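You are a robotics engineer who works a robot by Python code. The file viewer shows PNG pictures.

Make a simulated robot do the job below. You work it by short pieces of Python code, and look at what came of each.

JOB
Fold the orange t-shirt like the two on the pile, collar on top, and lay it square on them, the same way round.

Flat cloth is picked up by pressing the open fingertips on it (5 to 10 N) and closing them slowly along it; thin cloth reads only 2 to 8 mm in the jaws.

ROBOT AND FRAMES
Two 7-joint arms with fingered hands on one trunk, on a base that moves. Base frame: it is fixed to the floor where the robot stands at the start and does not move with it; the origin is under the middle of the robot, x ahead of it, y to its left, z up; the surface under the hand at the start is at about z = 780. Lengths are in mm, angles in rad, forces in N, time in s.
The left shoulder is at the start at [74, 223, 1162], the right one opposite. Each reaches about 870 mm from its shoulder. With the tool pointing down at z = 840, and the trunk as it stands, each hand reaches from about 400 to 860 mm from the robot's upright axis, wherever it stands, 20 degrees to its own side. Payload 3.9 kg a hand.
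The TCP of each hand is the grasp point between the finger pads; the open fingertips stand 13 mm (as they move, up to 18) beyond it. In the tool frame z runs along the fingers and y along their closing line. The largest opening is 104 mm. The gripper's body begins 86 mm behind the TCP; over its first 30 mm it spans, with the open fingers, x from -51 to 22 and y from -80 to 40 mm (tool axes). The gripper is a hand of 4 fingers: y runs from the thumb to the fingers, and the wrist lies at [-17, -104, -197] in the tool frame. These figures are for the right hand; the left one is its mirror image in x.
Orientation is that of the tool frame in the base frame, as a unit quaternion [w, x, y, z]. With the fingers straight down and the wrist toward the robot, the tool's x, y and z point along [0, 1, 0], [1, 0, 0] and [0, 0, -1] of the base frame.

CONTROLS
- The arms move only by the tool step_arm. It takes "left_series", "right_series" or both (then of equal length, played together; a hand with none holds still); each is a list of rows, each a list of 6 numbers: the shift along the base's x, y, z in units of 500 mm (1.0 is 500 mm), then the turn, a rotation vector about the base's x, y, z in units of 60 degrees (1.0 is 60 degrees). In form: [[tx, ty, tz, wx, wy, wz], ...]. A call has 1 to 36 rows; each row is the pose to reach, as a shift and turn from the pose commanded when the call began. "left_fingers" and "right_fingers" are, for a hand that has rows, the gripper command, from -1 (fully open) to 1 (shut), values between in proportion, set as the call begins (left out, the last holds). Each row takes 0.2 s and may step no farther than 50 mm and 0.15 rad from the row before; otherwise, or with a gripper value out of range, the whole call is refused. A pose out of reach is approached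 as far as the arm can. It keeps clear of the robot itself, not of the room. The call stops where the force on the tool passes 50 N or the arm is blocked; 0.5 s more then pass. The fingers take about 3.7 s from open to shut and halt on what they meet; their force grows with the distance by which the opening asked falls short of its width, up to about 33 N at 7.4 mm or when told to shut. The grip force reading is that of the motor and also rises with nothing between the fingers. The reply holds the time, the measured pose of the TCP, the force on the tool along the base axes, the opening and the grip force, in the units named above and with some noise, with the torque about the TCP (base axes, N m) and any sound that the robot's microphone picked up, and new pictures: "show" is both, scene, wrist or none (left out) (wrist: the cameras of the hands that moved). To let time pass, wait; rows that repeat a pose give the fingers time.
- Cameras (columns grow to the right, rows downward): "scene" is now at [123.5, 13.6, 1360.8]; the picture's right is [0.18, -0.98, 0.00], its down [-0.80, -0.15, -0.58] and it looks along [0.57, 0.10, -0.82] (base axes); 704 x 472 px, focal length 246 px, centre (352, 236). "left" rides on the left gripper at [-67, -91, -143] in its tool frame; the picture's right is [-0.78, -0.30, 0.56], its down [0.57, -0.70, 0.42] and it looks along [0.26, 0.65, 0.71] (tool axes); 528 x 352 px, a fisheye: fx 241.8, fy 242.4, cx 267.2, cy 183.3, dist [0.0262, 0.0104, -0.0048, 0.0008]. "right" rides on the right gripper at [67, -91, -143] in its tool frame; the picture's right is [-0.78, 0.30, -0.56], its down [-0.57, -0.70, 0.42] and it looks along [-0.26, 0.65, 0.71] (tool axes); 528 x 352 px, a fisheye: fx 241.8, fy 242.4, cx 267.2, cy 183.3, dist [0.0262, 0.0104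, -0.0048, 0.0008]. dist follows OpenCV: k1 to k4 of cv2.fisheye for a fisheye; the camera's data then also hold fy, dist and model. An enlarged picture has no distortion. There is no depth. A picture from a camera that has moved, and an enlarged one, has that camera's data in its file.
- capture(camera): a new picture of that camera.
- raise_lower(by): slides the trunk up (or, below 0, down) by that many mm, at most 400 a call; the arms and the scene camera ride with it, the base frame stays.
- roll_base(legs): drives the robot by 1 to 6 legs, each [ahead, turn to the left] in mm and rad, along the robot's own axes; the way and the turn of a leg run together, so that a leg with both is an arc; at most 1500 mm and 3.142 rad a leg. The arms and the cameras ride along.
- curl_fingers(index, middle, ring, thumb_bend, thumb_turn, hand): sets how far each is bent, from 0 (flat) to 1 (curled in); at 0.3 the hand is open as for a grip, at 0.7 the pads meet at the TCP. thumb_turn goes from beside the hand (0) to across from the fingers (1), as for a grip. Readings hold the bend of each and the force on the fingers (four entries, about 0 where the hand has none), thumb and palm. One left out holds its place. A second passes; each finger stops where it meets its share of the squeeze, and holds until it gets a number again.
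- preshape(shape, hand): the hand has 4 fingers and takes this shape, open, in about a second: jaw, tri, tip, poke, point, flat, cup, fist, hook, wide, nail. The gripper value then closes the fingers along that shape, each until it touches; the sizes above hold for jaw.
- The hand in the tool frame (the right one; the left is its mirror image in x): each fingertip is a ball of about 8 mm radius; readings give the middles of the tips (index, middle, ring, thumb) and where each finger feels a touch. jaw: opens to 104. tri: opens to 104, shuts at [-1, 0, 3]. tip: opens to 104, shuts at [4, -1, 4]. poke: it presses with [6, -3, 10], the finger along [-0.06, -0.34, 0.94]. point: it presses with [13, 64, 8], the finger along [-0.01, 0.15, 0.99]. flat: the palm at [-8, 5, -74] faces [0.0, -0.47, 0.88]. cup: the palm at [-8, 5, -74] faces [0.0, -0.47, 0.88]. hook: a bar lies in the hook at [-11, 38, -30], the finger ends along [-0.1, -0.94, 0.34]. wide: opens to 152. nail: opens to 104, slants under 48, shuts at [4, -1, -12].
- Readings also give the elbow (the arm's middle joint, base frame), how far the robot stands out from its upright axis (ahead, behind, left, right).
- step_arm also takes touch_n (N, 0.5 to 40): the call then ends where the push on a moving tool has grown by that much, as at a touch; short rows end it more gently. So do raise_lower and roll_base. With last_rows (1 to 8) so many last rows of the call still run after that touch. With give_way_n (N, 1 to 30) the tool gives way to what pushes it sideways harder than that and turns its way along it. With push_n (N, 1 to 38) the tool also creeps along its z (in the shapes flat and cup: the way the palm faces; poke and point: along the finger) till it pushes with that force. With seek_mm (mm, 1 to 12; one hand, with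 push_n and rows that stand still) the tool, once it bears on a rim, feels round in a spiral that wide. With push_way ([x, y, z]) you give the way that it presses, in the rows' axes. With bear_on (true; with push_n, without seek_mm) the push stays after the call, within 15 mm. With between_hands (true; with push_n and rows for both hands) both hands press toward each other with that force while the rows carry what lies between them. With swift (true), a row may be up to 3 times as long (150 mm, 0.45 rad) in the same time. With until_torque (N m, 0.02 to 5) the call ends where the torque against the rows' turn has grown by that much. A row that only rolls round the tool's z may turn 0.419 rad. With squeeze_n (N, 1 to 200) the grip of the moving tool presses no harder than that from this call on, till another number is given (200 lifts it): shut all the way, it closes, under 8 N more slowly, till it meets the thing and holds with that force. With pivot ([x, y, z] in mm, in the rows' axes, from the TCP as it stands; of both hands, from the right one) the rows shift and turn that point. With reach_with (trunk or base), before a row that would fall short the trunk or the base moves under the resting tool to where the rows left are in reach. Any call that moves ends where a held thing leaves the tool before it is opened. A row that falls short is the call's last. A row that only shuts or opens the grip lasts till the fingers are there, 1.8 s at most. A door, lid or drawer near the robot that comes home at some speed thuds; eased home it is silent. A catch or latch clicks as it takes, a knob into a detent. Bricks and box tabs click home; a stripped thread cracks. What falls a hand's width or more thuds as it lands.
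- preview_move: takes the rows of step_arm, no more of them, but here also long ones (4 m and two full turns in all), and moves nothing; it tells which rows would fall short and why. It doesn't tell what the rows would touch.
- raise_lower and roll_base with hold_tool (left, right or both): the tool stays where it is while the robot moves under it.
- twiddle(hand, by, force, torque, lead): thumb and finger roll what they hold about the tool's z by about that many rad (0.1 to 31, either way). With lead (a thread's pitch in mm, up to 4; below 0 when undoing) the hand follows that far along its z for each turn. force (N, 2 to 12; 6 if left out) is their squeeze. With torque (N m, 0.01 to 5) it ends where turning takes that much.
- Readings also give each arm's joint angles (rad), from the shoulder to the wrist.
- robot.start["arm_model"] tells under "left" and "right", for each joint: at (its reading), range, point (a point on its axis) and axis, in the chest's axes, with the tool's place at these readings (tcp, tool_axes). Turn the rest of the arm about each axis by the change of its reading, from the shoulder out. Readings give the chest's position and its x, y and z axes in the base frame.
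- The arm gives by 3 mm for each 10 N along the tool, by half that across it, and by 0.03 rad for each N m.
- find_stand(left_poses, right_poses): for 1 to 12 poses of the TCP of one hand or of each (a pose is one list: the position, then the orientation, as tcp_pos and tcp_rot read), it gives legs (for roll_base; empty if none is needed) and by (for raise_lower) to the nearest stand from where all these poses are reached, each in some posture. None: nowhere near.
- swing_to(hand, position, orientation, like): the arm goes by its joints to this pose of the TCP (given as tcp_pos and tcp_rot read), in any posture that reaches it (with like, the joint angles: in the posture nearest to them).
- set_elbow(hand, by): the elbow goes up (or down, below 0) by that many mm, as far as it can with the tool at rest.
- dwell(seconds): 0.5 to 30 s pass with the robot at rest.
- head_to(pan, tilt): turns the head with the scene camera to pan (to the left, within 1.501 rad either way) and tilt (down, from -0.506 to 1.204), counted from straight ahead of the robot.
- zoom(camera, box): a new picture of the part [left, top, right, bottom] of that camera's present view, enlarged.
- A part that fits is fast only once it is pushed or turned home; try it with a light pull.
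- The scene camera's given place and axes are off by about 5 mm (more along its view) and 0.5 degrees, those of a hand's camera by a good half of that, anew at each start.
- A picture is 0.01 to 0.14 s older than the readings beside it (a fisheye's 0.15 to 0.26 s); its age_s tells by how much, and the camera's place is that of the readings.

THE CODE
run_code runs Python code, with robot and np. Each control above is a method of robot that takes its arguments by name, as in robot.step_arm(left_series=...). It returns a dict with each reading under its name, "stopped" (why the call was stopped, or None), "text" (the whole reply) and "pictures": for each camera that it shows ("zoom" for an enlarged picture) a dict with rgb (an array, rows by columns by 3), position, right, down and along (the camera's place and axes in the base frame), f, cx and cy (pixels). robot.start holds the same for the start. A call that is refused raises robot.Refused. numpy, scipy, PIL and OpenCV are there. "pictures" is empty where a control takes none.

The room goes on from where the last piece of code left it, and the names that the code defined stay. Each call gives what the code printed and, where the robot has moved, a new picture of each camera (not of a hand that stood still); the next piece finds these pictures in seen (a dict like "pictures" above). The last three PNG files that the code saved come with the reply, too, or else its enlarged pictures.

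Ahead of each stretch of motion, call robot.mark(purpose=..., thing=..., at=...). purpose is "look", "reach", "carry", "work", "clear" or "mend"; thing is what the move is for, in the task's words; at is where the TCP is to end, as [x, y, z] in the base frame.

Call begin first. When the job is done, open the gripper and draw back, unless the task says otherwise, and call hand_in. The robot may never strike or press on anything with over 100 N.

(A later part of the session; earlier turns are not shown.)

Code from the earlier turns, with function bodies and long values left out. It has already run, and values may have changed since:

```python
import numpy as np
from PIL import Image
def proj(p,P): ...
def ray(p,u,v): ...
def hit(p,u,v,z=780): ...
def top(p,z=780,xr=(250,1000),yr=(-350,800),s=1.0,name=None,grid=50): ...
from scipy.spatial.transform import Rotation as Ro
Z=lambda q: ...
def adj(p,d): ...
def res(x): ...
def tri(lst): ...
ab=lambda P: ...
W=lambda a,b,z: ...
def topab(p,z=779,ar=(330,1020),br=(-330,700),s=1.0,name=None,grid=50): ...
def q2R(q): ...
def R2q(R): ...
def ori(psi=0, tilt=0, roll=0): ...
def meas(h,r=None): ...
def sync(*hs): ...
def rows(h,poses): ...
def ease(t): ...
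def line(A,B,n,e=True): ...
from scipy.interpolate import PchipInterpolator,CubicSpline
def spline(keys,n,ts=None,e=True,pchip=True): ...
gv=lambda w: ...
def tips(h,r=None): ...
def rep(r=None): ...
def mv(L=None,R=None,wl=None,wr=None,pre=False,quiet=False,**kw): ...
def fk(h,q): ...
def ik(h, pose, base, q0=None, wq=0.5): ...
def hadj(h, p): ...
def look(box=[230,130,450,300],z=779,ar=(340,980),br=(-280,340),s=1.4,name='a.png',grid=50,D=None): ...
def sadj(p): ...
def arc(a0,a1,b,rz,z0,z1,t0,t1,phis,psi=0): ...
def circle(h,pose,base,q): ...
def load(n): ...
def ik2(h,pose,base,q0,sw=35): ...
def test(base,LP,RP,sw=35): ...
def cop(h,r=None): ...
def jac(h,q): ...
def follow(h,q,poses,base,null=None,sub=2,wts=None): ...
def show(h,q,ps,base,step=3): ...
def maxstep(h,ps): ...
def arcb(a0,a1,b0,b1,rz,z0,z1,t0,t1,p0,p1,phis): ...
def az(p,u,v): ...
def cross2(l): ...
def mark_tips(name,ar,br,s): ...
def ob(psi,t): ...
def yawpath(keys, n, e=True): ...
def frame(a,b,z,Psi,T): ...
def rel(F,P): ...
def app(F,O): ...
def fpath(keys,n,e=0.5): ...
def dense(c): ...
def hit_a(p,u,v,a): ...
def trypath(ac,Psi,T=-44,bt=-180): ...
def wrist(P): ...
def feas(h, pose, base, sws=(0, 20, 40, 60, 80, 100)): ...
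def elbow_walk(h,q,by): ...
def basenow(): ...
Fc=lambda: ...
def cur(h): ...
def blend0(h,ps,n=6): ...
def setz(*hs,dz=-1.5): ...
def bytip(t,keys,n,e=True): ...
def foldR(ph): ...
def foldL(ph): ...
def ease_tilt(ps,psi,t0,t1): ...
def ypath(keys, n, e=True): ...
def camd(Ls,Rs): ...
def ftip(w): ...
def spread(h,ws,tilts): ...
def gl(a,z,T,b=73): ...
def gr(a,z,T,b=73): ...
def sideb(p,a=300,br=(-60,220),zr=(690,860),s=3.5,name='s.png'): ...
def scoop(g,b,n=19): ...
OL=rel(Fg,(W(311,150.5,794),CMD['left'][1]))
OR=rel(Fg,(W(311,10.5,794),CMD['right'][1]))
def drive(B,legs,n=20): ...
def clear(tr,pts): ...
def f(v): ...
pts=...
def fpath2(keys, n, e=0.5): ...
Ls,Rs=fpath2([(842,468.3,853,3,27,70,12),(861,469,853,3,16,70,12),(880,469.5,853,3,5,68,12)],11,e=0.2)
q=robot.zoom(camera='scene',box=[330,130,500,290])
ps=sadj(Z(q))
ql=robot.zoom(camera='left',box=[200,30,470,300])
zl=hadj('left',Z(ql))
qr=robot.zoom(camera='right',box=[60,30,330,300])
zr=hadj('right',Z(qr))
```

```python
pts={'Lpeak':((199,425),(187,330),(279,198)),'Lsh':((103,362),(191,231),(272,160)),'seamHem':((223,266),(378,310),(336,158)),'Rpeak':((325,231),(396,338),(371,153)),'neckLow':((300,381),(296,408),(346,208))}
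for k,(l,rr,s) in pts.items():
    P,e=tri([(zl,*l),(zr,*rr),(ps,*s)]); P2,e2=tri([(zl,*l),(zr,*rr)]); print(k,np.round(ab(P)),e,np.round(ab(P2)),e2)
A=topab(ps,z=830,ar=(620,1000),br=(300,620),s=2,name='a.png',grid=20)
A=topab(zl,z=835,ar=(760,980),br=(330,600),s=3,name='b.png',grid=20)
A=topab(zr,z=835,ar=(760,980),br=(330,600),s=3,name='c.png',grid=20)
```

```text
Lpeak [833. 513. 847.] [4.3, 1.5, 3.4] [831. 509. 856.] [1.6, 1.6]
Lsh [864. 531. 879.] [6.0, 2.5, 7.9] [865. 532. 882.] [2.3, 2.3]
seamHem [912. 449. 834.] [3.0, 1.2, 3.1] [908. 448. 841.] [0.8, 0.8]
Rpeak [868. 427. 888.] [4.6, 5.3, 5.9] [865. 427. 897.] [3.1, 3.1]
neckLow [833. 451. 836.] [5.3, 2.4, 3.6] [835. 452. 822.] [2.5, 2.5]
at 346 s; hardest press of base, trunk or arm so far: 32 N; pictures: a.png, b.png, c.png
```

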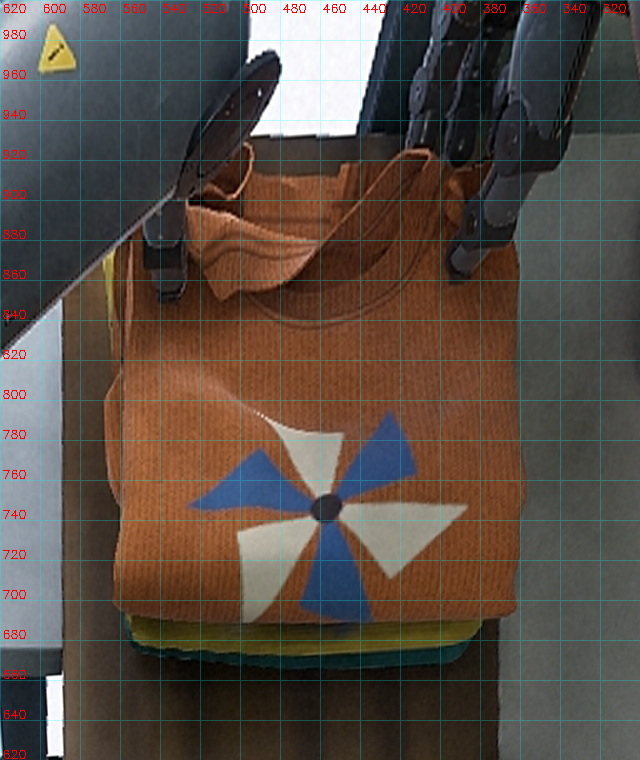

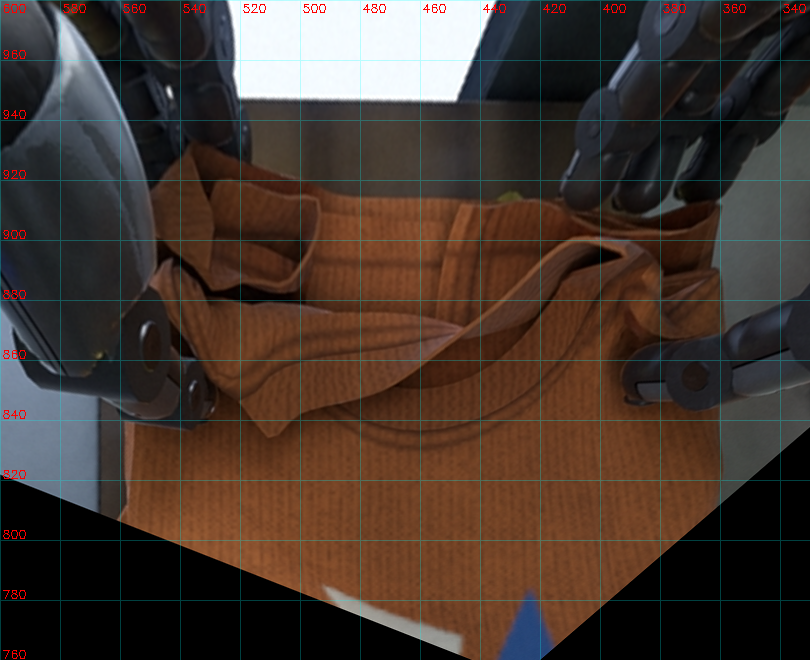

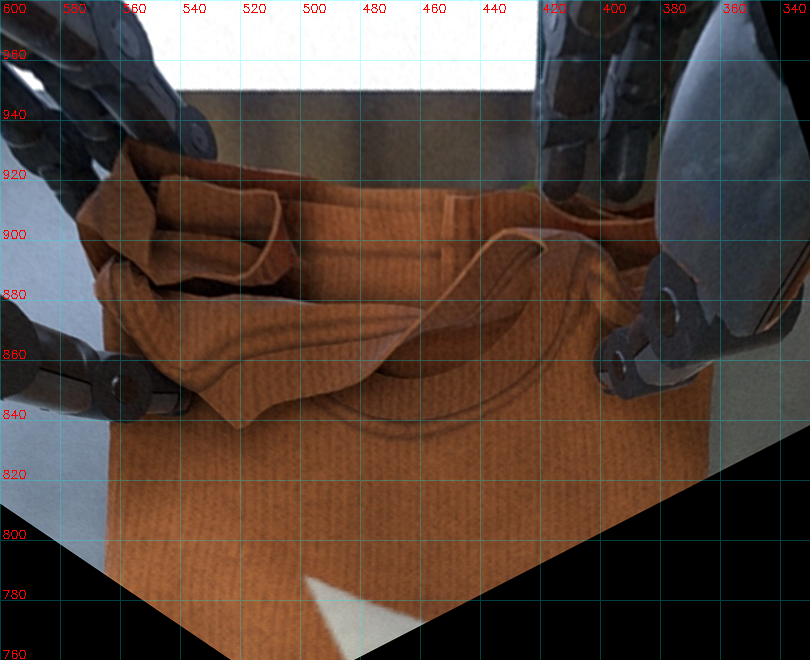

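```python
robot.mark(purpose='work',thing='lay the collar end of the orange t-shirt flat',at=W(930,466,861).round().tolist())
Ls,Rs=fpath2([(880,469.5,853,3,5,68,12),(893,467,855,3,-2,60,13),(910,466,858,3,-8,56,14),(930,466,861,3,-14,55,14)],12,e=0.3)
print(camd(Ls,Rs))
for l,rr in list(zip(Ls,Rs))[::3]+[(Ls[-1],Rs[-1])]:
    print([np.round(ab(l[0]+l[1].apply(t))).tolist() for t in([0,-31,3],[11,30,6],[33,30,2])],[np.round(ab(rr[0]+rr[1].apply(t))).tolist() for t in([0,-31,3],[-11,30,6],[-33,30,2])])
r=mv(Ls,Rs)
def three():
    global ps,zl,zr
    q=robot.zoom(camera='scene',box=[330,130,500,290]); Image.fromarray(q['pictures']['zoom']['rgb']).save('a.png'); ps=sadj(Z(q))
    ql=robot.zoom(camera='left',box=[220,50,500,330]); zl=hadj('left',Z(ql)); Image.fromarray(zl['rgb']).save('b.png')
    qr=robot.zoom(camera='right',box=[30,50,310,330]); zr=hadj('right',Z(qr)); Image.fromarray(zr['rgb']).save('c.png')
three()
```

```text
[78, 75, 73, 70, 69, 68, 68, 67, 66, 66, 65, 65]
[[847.0, 535.0, 852.0], [908.0, 543.0, 843.0], [909.0, 566.0, 842.0]] [[855.0, 399.0, 852.0], [916.0, 398.0, 843.0], [919.0, 375.0, 842.0]]
[[858.0, 528.0, 851.0], [919.0, 536.0, 847.0], [920.0, 558.0, 846.0]] [[864.0, 403.0, 851.0], [926.0, 402.0, 847.0], [929.0, 379.0, 846.0]]
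[[872.0, 523.0, 851.0], [934.0, 531.0, 852.0], [935.0, 553.0, 851.0]] [[878.0, 406.0, 851.0], [941.0, 405.0, 852.0], [944.0, 383.0, 851.0]]
[[888.0, 522.0, 851.0], [950.0, 529.0, 858.0], [951.0, 552.0, 857.0]] [[894.0, 407.0, 851.0], [956.0, 406.0, 858.0], [959.0, 384.0, 857.0]]
[[898.0, 521.0, 851.0], [959.0, 529.0, 860.0], [960.0, 551.0, 859.0]] [[904.0, 408.0, 851.0], [965.0, 406.0, 860.0], [968.0, 384.0, 859.0]]
t 348.5 stopped None base [83.7, 616.0, 0.066] chest z 1181.8
left ab [927.2 520.5 861.1] err [ 0.1 -0.4  0.1] 0.2 F [-0.4, 0.5, 0.8] w 45.6 gf 0.0 ff [0.1, 0.0, 0.0, 0.0, 0.1, 0.0]
   tips [[956.1, 509.0, 866.2], [958.6, 528.4, 862.2], [959.8, 550.5, 861.1], [897.7, 520.9, 850.7]] q [0.801, 0.232, -0.777, 1.159, 0.082, -0.881, 1.121] elb [ 512.  803. 1000.]
right ab [932.6 411.4 861.6] err [-0.3  0.3  0.6] 0.3 F [0.1, -0.6, 0.3] w 45.6 gf 0.1 ff [0.0, 0.1, 0.0, 0.0, 0.1, 0.0]
   tips [[961.2, 425.9, 868.3], [964.8, 406.7, 863.3], [967.6, 384.6, 862.2], [903.2, 407.5, 850.4]] q [0.691, 0.237, -0.272, 1.185, 0.534, -0.857, 0.134] elb [446. 313. 984.]
at 348 s; hardest press of base, trunk or arm so far: 32 N; pictures: scene, right, left, a.png, b.png, c.png
```

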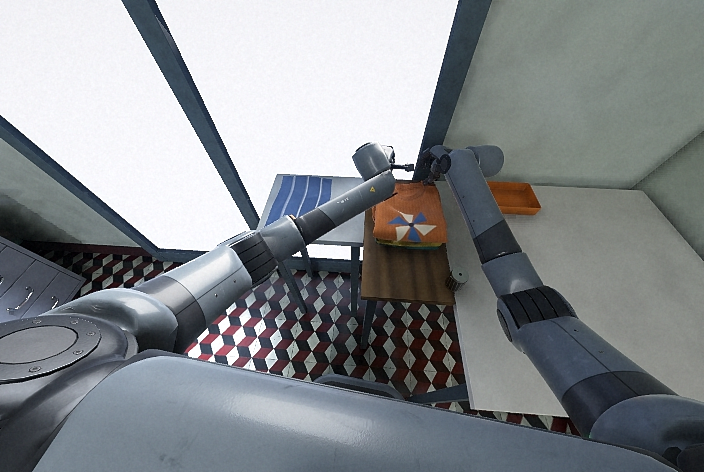

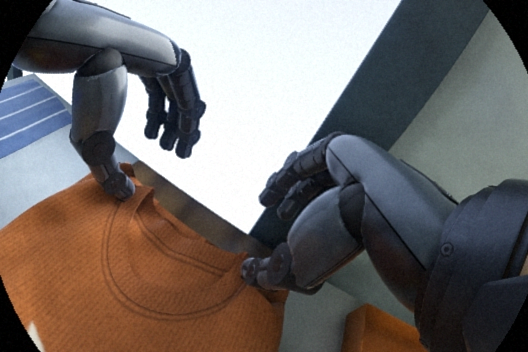

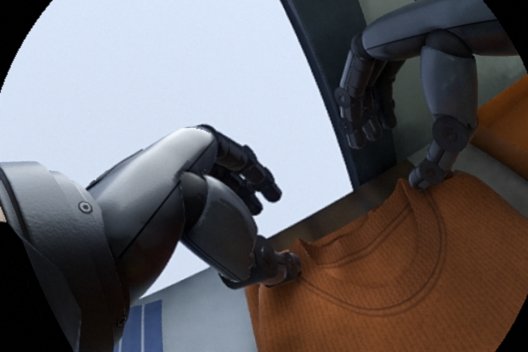

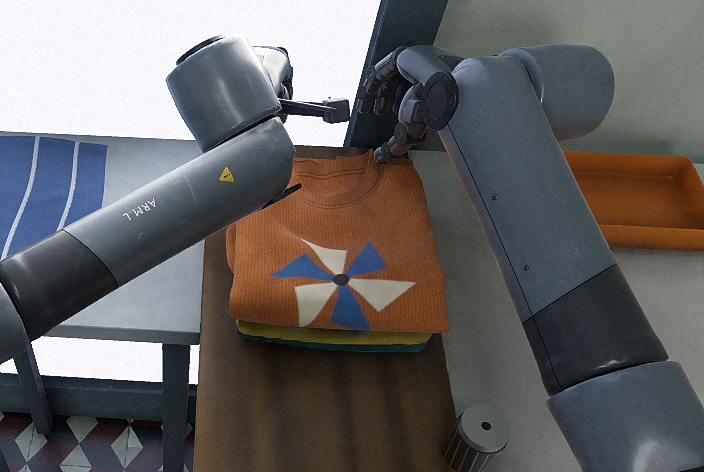

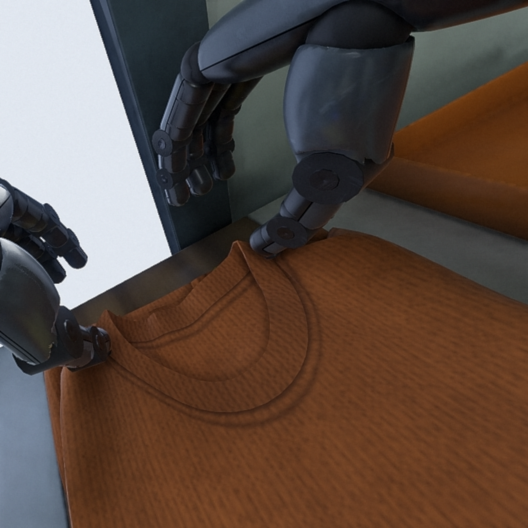

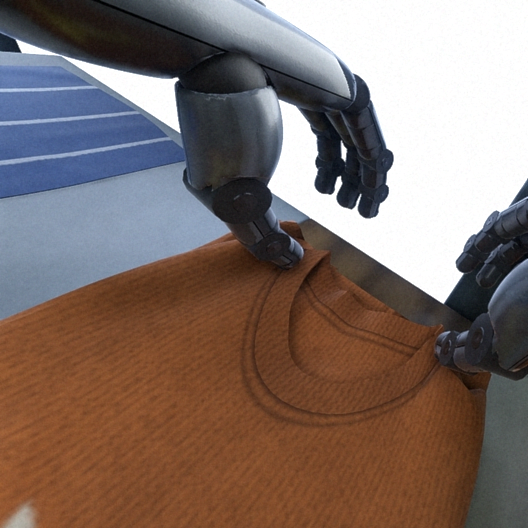

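```python
pts={'Lpeak':((107,311),(329,251),(296,156)),'Rpeak':((236,241),(441,327),(373,150)),'neckLow':((228,412),(303,410),(332,203))}
for k,(l,rr,s) in pts.items():
    P,e=tri([(zl,*l),(zr,*rr),(ps,*s)]); P2,e2=tri([(zl,*l),(zr,*rr)]); print(k,np.round(ab(P)),e,np.round(ab(P2)),e2)
A=topab(ps,z=835,ar=(620,1000),br=(300,620),s=2,name='a.png',grid=20)
ql=robot.zoom(camera='left',box=[220,100,470,350]); zl2=hadj('left',Z(ql))
pl=hadj('left',robot.capture(camera='left')['pictures']['left']); pr=hadj('right',robot.capture(camera='right')['pictures']['right'])
A=topab(pl,z=838,ar=(700,980),br=(330,600),s=2.5,name='b.png',grid=20)
A=topab(pr,z=838,ar=(700,980),br=(330,600),s=2.5,name='c.png',grid=20)
```

```text
Lpeak [910. 501. 848.] [4.7, 6.5, 11.1] [915. 504. 851.] [1.1, 1.1]
Rpeak [914. 415. 848.] [1.9, 1.8, 2.8] [911. 416. 855.] [0.2, 0.2]
neckLow [849. 462. 822.] [11.5, 7.9, 5.2] [868. 466. 749.] [0.7, 0.7]
at 348 s; hardest press of base, trunk or arm so far: 32 N; pictures: a.png, b.png, c.png
```

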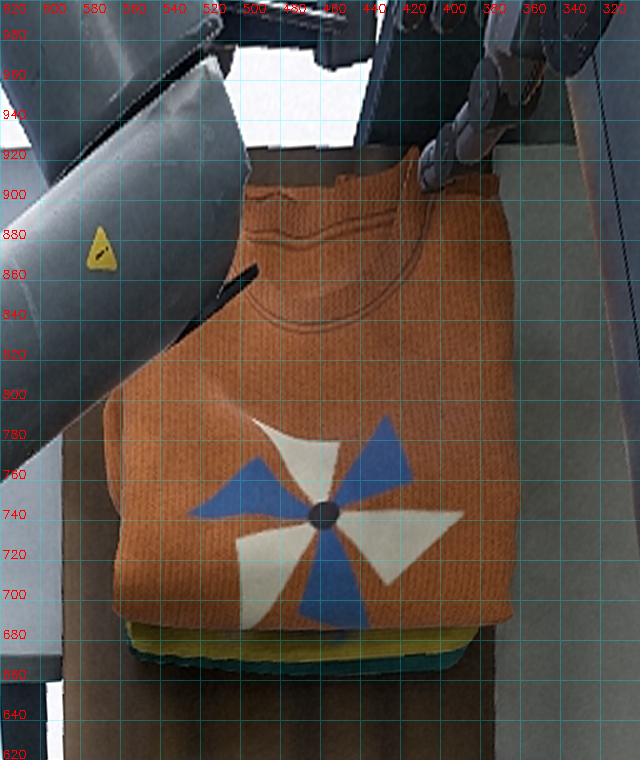

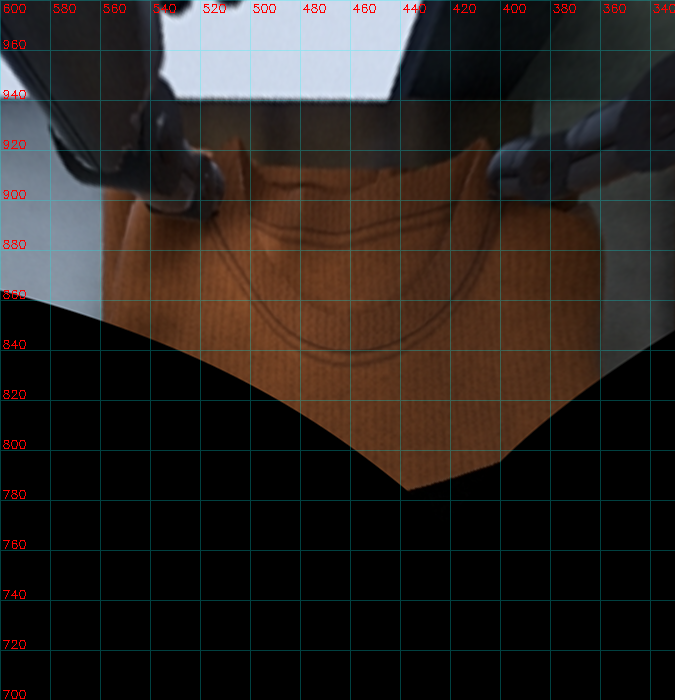

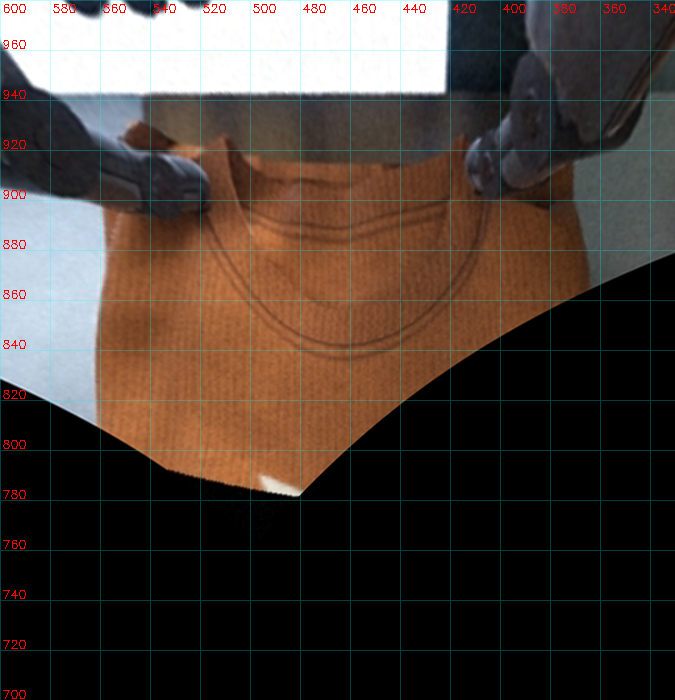

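```python
robot.mark(purpose='clear',thing='orange t-shirt on the pile',at=W(830,466,935).round().tolist())
Ls,Rs=fpath2([(930,466,861,3,-14,55,14),(927,466,890,3,-12,66,14),(885,466,922,3,-5,105,13),(830,466,935,3,3,140,12)],10,e=0.5)
r=mv(Ls,Rs,pre=True)
if 'every row is in reach' in r['text']:
    r=mv(Ls,Rs)
    q=robot.zoom(camera='scene',box=[350,150,480,270]); Image.fromarray(q['pictures']['zoom']['rgb']).save('a.png'); ps=sadj(Z(q))
    ql=robot.zoom(camera='left',box=[230,80,490,340]); zl=hadj('left',Z(ql)); Image.fromarray(zl['rgb']).save('b.png')
    qr=robot.zoom(camera='right',box=[40,80,300,340]); zr=hadj('right',Z(qr)); Image.fromarray(zr['rgb']).save('c.png')
```

```text
every row is in reach
left fingertips at the last pose, as now bent (base frame): [[743.0, 726.0, 932.0], [741.0, 746.0, 928.0], [737.0, 767.0, 927.0], [680.0, 728.0, 934.0]]
right fingertips at the last pose, as now bent (base frame): [[798.0, 479.0, 932.0], [803.0, 459.0, 927.0], [810.0, 438.0, 927.0], [741.0, 450.0, 934.0]]
t 350.9 stopped None base [83.7, 616.0, 0.066] chest z 1181.9
left ab [822.1 606.2 935.5] err [-0.6  0.3  0.5] 0.2 F [-0.6, 0.3, 0.8] w 45.6 gf 0.1 ff [0.0, 0.1, 0.1, 0.1, 0.0, 0.0]
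   tips [[851.2, 594.7, 931.8], [852.4, 614.2, 927.6], [853.2, 636.3, 926.5], [790.8, 606.5, 934.2]] q [0.658, 0.482, -0.59, 1.785, 0.457, -1.459, 0.983] elb [492. 887. 994.]
right ab [836.6 326.2 935.5] err [-0.7 -0.   0.5] 0.1 F [0.1, -0.5, 0.3] w 45.6 gf 0.1 ff [0.0, 0.0, 0.0, 0.0, 0.0, 0.0]
   tips [[865.9, 340.6, 932.7], [867.8, 321.1, 927.9], [870.2, 298.9, 927.2], [805.2, 322.3, 933.7]] q [0.635, 0.436, -0.147, 1.546, 0.681, -1.459, 0.209] elb [428. 253. 992.]
at 351 s; hardest press of base, trunk or arm so far: 32 N; pictures: scene, right, left, a.png, b.png, c.png
```

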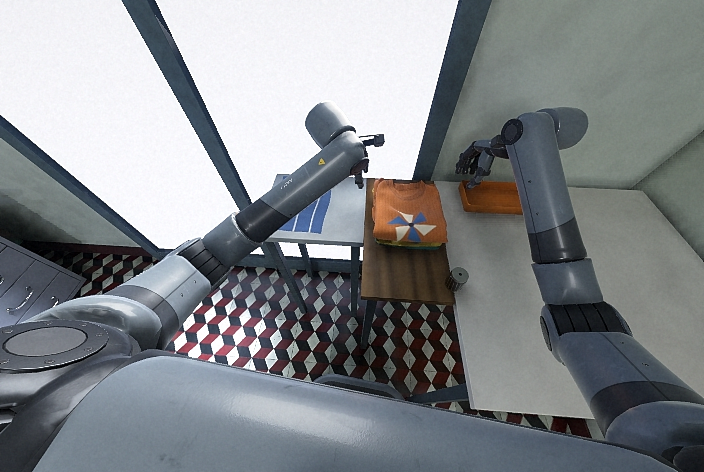

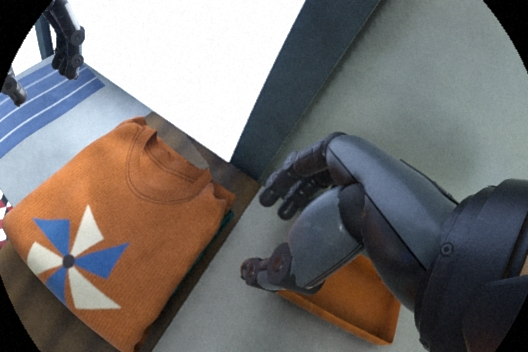

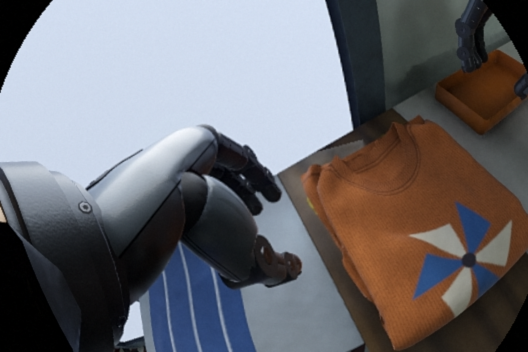

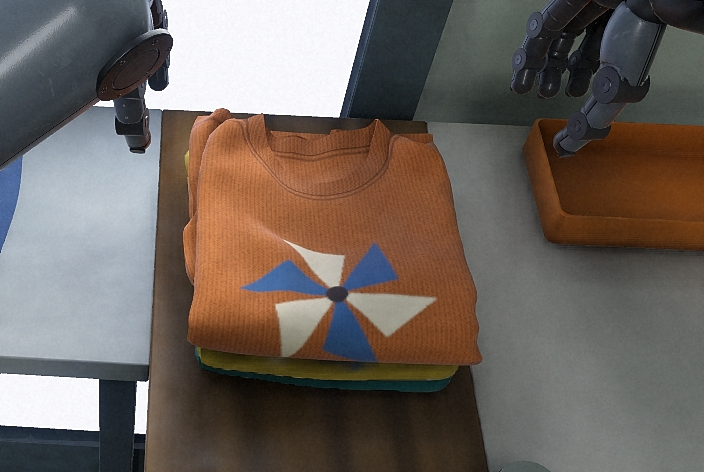

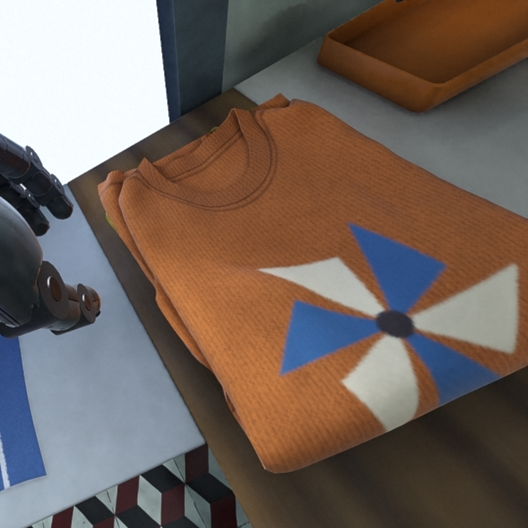

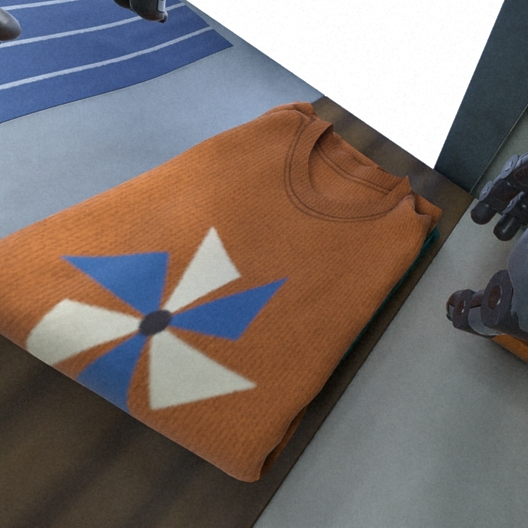

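```python
pts={'star':((394,324),(155,322),(337,294)),'whiteTopTip':((257,270),(213,226),(283,239)),'whiteTop2':((336,257),(241,277),(345,255)),'blueRtip':((349,224),(288,277),(375,242)),'blueR2':((446,264),(256,326),(399,280)),'blueLtip':((280,375),(62,257),(240,289)),'blueL2':((296,301),(168,252),(290,260)),'whiteRtip':((517,263),(256,385),(438,297)),'whiteR2':((515,354),(153,409),(390,337)),'whiteL2':((341,382),(66,298),(275,305)),
'Lpeak':((145,157),(332,123),(263,113)),'Rpeak':((234,108),(408,175),(377,118)),'hemR':((279,93),(441,209),(432,134)),'cornerR':(None,(255,481),(480,362)),'cornerL':((272,472),None,(190,343)),'hemL':((110,172),(306,103),(222,108)),'shL':((128,177),(305,120),(233,119))}
for k,(l,rr,s) in pts.items():
    lst=[(p,*u) for p,u in((zl,l),(zr,rr),(ps,s)) if u is not None]
    P,e=tri(lst); print(k,np.round(ab(P)),e)
pl=hadj('left',robot.capture(camera='left')['pictures']['left']); pr=hadj('right',robot.capture(camera='right')['pictures']['right'])
A=topab(ps,z=835,ar=(640,980),br=(320,610),s=2,name='a.png',grid=20)
A=topab(pl,z=835,ar=(640,980),br=(320,610),s=2,name='b.png',grid=20)
A=topab(pr,z=835,ar=(640,980),br=(320,610),s=2,name='c.png',grid=20)
```

```text
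star [726. 462. 855.] [1.7, 1.4, 1.6]
whiteTopTip [784. 495. 842.] [1.9, 1.3, 1.5]
whiteTop2 [768. 452. 846.] [1.4, 1.3, 1.9]
blueRtip [783. 429. 846.] [2.2, 1.7, 1.9]
blueR2 [745. 417. 854.] [6.4, 6.6, 2.0]
blueLtip [727. 529. 853.] [1.4, 1.1, 1.3]
blueL2 [756. 493. 853.] [1.8, 1.3, 1.2]
whiteRtip [727. 394. 856.] [2.0, 1.7, 1.8]
whiteR2 [696. 428. 849.] [2.1, 1.7, 1.2]
whiteL2 [714. 505. 854.] [1.8, 1.4, 1.4]
Lpeak [915. 507. 846.] [1.4, 0.5, 1.8]
Rpeak [912. 416. 850.] [2.0, 1.4, 2.5]
hemR [908. 371. 839.] [1.1, 1.0, 1.7]
cornerR [693. 363. 831.] [1.7, 1.7]
cornerL [690. 561. 839.] [0.9, 0.9]
hemL [920. 541. 845.] [0.7, 1.5, 0.9]
shL [906. 530. 842.] [0.7, 3.6, 4.0]
at 351 s; hardest press of base, trunk or arm so far: 32 N; pictures: a.png, b.png, c.png
```

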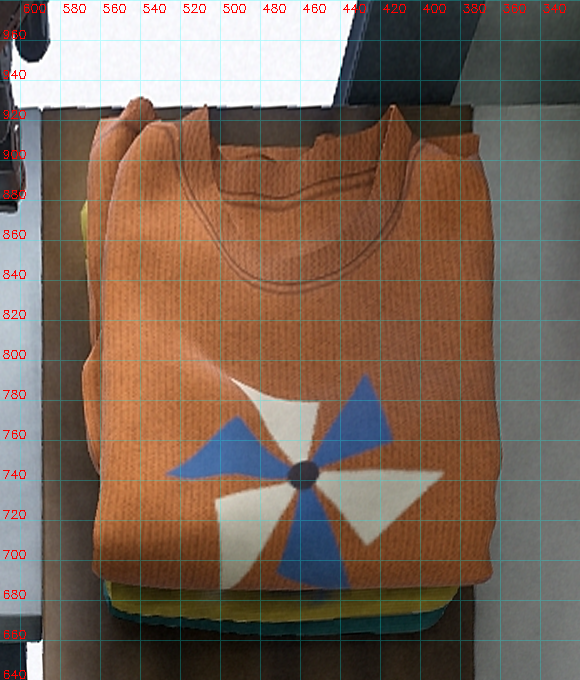

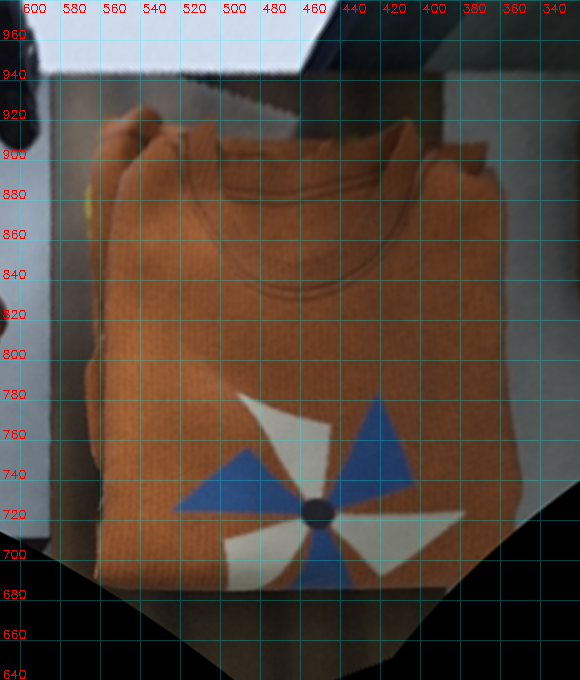

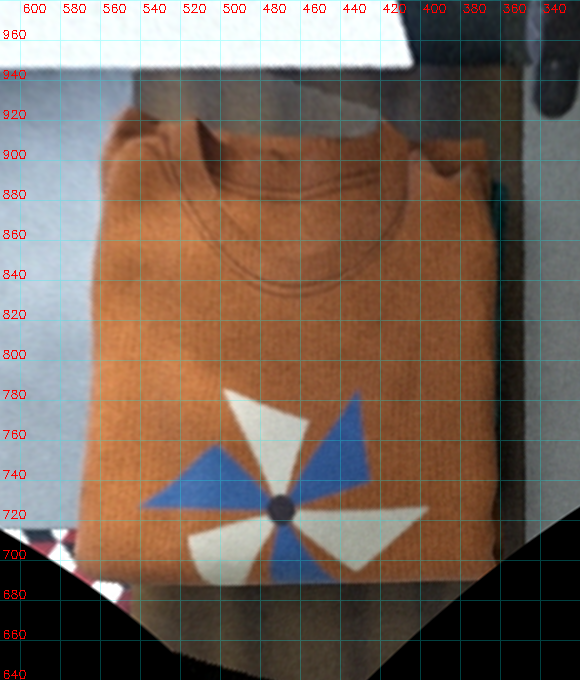

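```python
q=robot.zoom(camera='scene',box=[365,205,455,265]); Image.fromarray(q['pictures']['zoom']['rgb']).save('a.png'); ps2=sadj(Z(q))
qr=robot.zoom(camera='right',box=[100,220,230,350]); zr2=hadj('right',Z(qr)); Image.fromarray(np.clip((zr2['rgb']/255.)**0.7*255,0,255).astype(np.uint8)).save('b.png')
ql=robot.zoom(camera='left',box=[280,150,450,350]); zl2=hadj('left',Z(ql)); Image.fromarray(np.clip((zl2['rgb']/255.)**0.7*255,0,255).astype(np.uint8)).save('c.png')
print(ab(np.array(ps2['position'])),ab(np.array(zr2['position'])),ab(np.array(zl2['position'])))
```

```text
[ 308.90881134  594.96089698 1380.08582503] [ 750.78902502  350.52362551 1095.83252978] [ 736.20875942  574.14299715 1092.84952118]
at 351 s; hardest press of base, trunk or arm so far: 32 N; pictures: a.png, b.png, c.png
```

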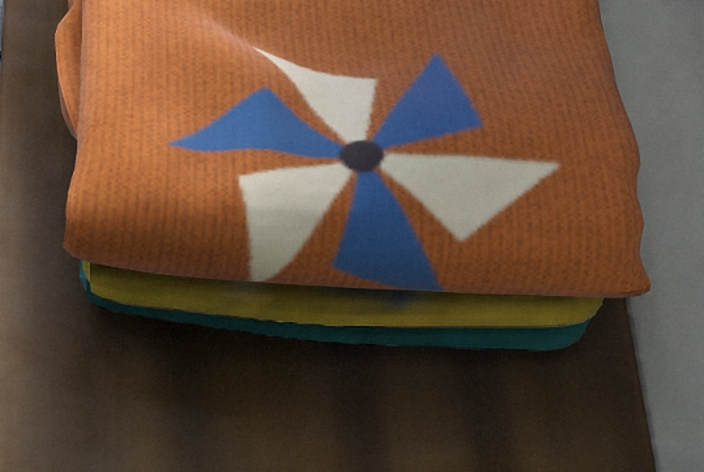

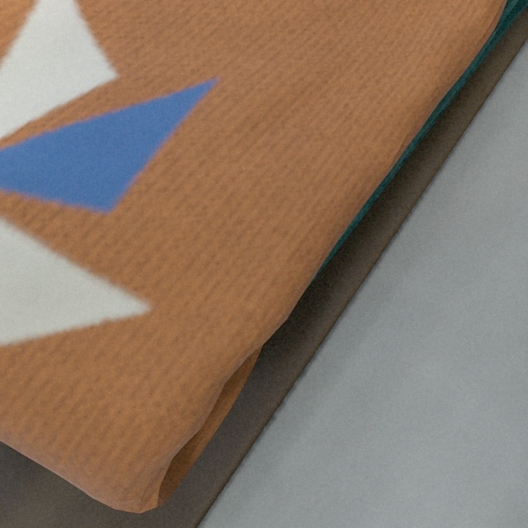

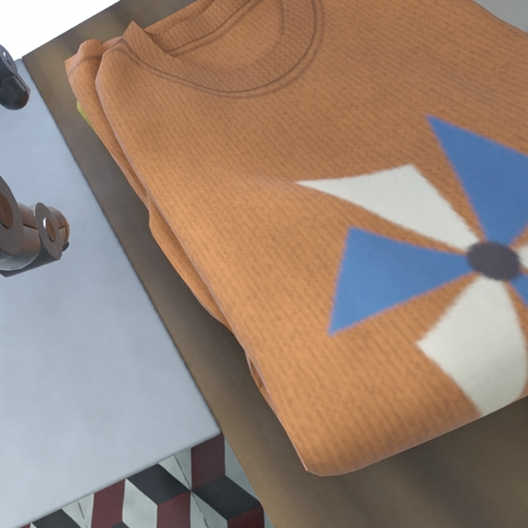

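```python
robot.mark(purpose='clear',thing='orange t-shirt on the pile',at=W(690,466,995).round().tolist())
Ls,Rs=fpath2([(830,466,935,3,3,140,12),(765,466,972,3,-2,150,10),(690,466,995,3,-8,160,8)],11,e=0.5)
r=mv(Ls,Rs,pre=True)
if 'every row is in reach' in r['text']:
    r=mv(Ls,Rs,left_fingers=-1,right_fingers=-1)
    q=robot.zoom(camera='scene',box=[340,150,560,310]); Image.fromarray(q['pictures']['zoom']['rgb']).save('a.png'); ps=sadj(Z(q))
    pl=hadj('left',robot.capture(camera='left')['pictures']['left']); pr=hadj('right',robot.capture(camera='right')['pictures']['right'])
    A=topab(ps,z=836,ar=(540,1020),br=(20,620),s=1.3,name='b.png',grid=50)
    A=topab(pr,z=805,ar=(540,1020),br=(20,620),s=1.3,name='c.png',grid=50)
```

```text
every row is in reach
left fingertips at the last pose, as now bent (base frame): [[601.0, 723.0, 997.0], [599.0, 743.0, 994.0], [595.0, 765.0, 995.0], [538.0, 725.0, 988.0]]
right fingertips at the last pose, as now bent (base frame): [[665.0, 436.0, 997.0], [671.0, 416.0, 994.0], [677.0, 396.0, 995.0], [608.0, 408.0, 988.0]]
t 353.7 stopped None base [83.7, 616.0, 0.066] chest z 1181.9
left ab [681.7 625.7 995.1] err [ 0.1 -0.1  0.1] 0.3 F [-0.2, 0.5, 0.6] w 95.5 gf 0.1 ff [0.1, 0.1, 0.0, 0.0, 0.1, 0.1]
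   tips [[736.1, 611.2, 999.9], [742.0, 633.7, 997.7], [741.8, 658.0, 997.1], [621.8, 627.9, 985.8]] q [0.452, 0.604, -0.682, 2.403, 0.188, -1.744, 1.131] elb [441. 934. 972.]
right ab [698.8 306.3 995.1] err [0.4 0.1 0.1] 0.2 F [0.1, -0.4, 0.1] w 96.5 gf 0.0 ff [0.0, 0.0, 0.0, 0.0, 0.0, 0.0]
   tips [[755.3, 326.2, 1001.7], [759.6, 305.3, 997.2], [762.8, 280.9, 997.4], [639.2, 298.7, 986.3]] q [0.218, 0.496, 0.024, 2.262, 0.648, -1.585, 0.255] elb [314. 226. 941.]
at 354 s; hardest press of base, trunk or arm so far: 32 N; pictures: scene, right, left, a.png, b.png, c.png
```

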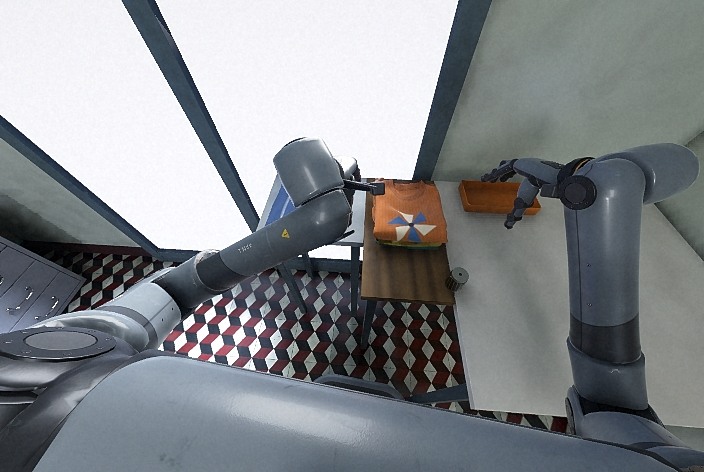

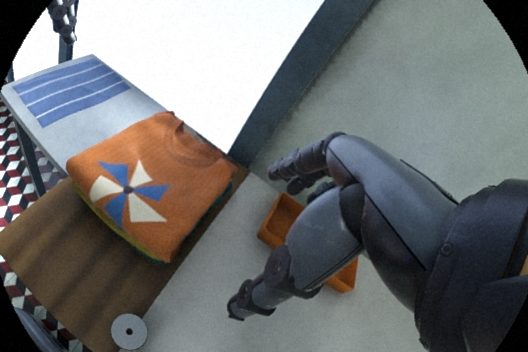

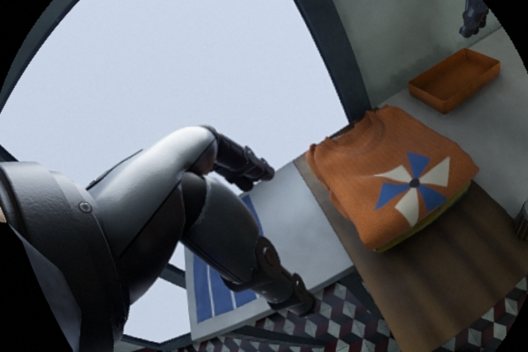

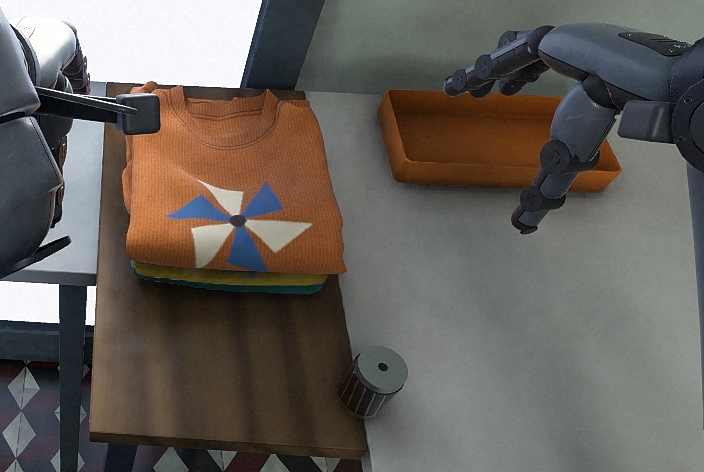

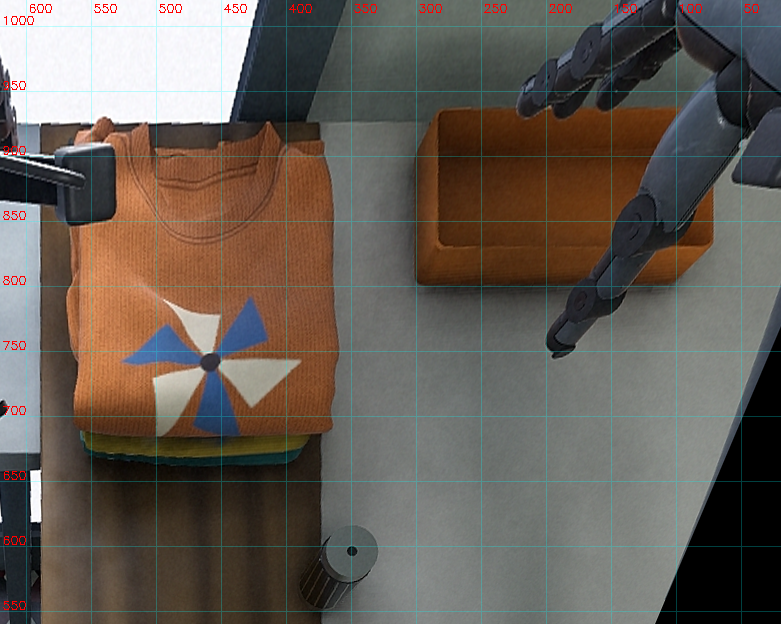

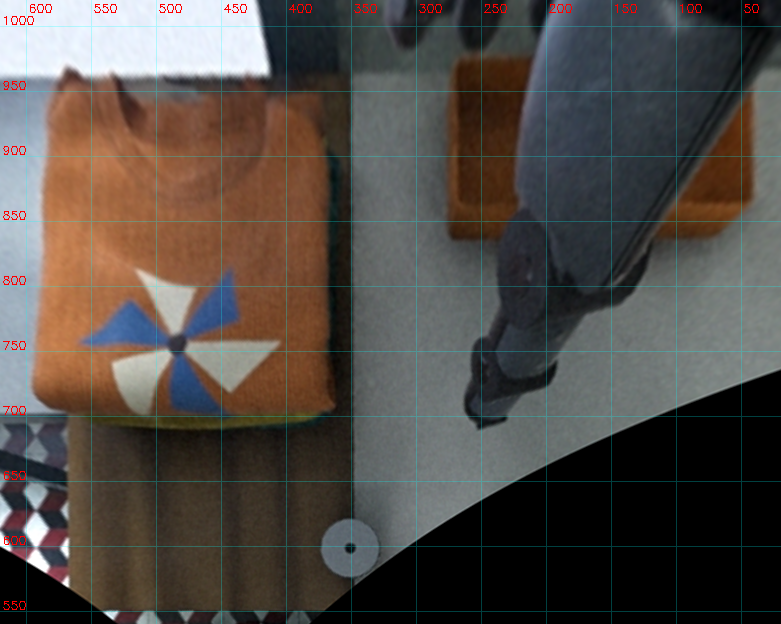

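Request:
hand_in()

```text
Handed in.
```

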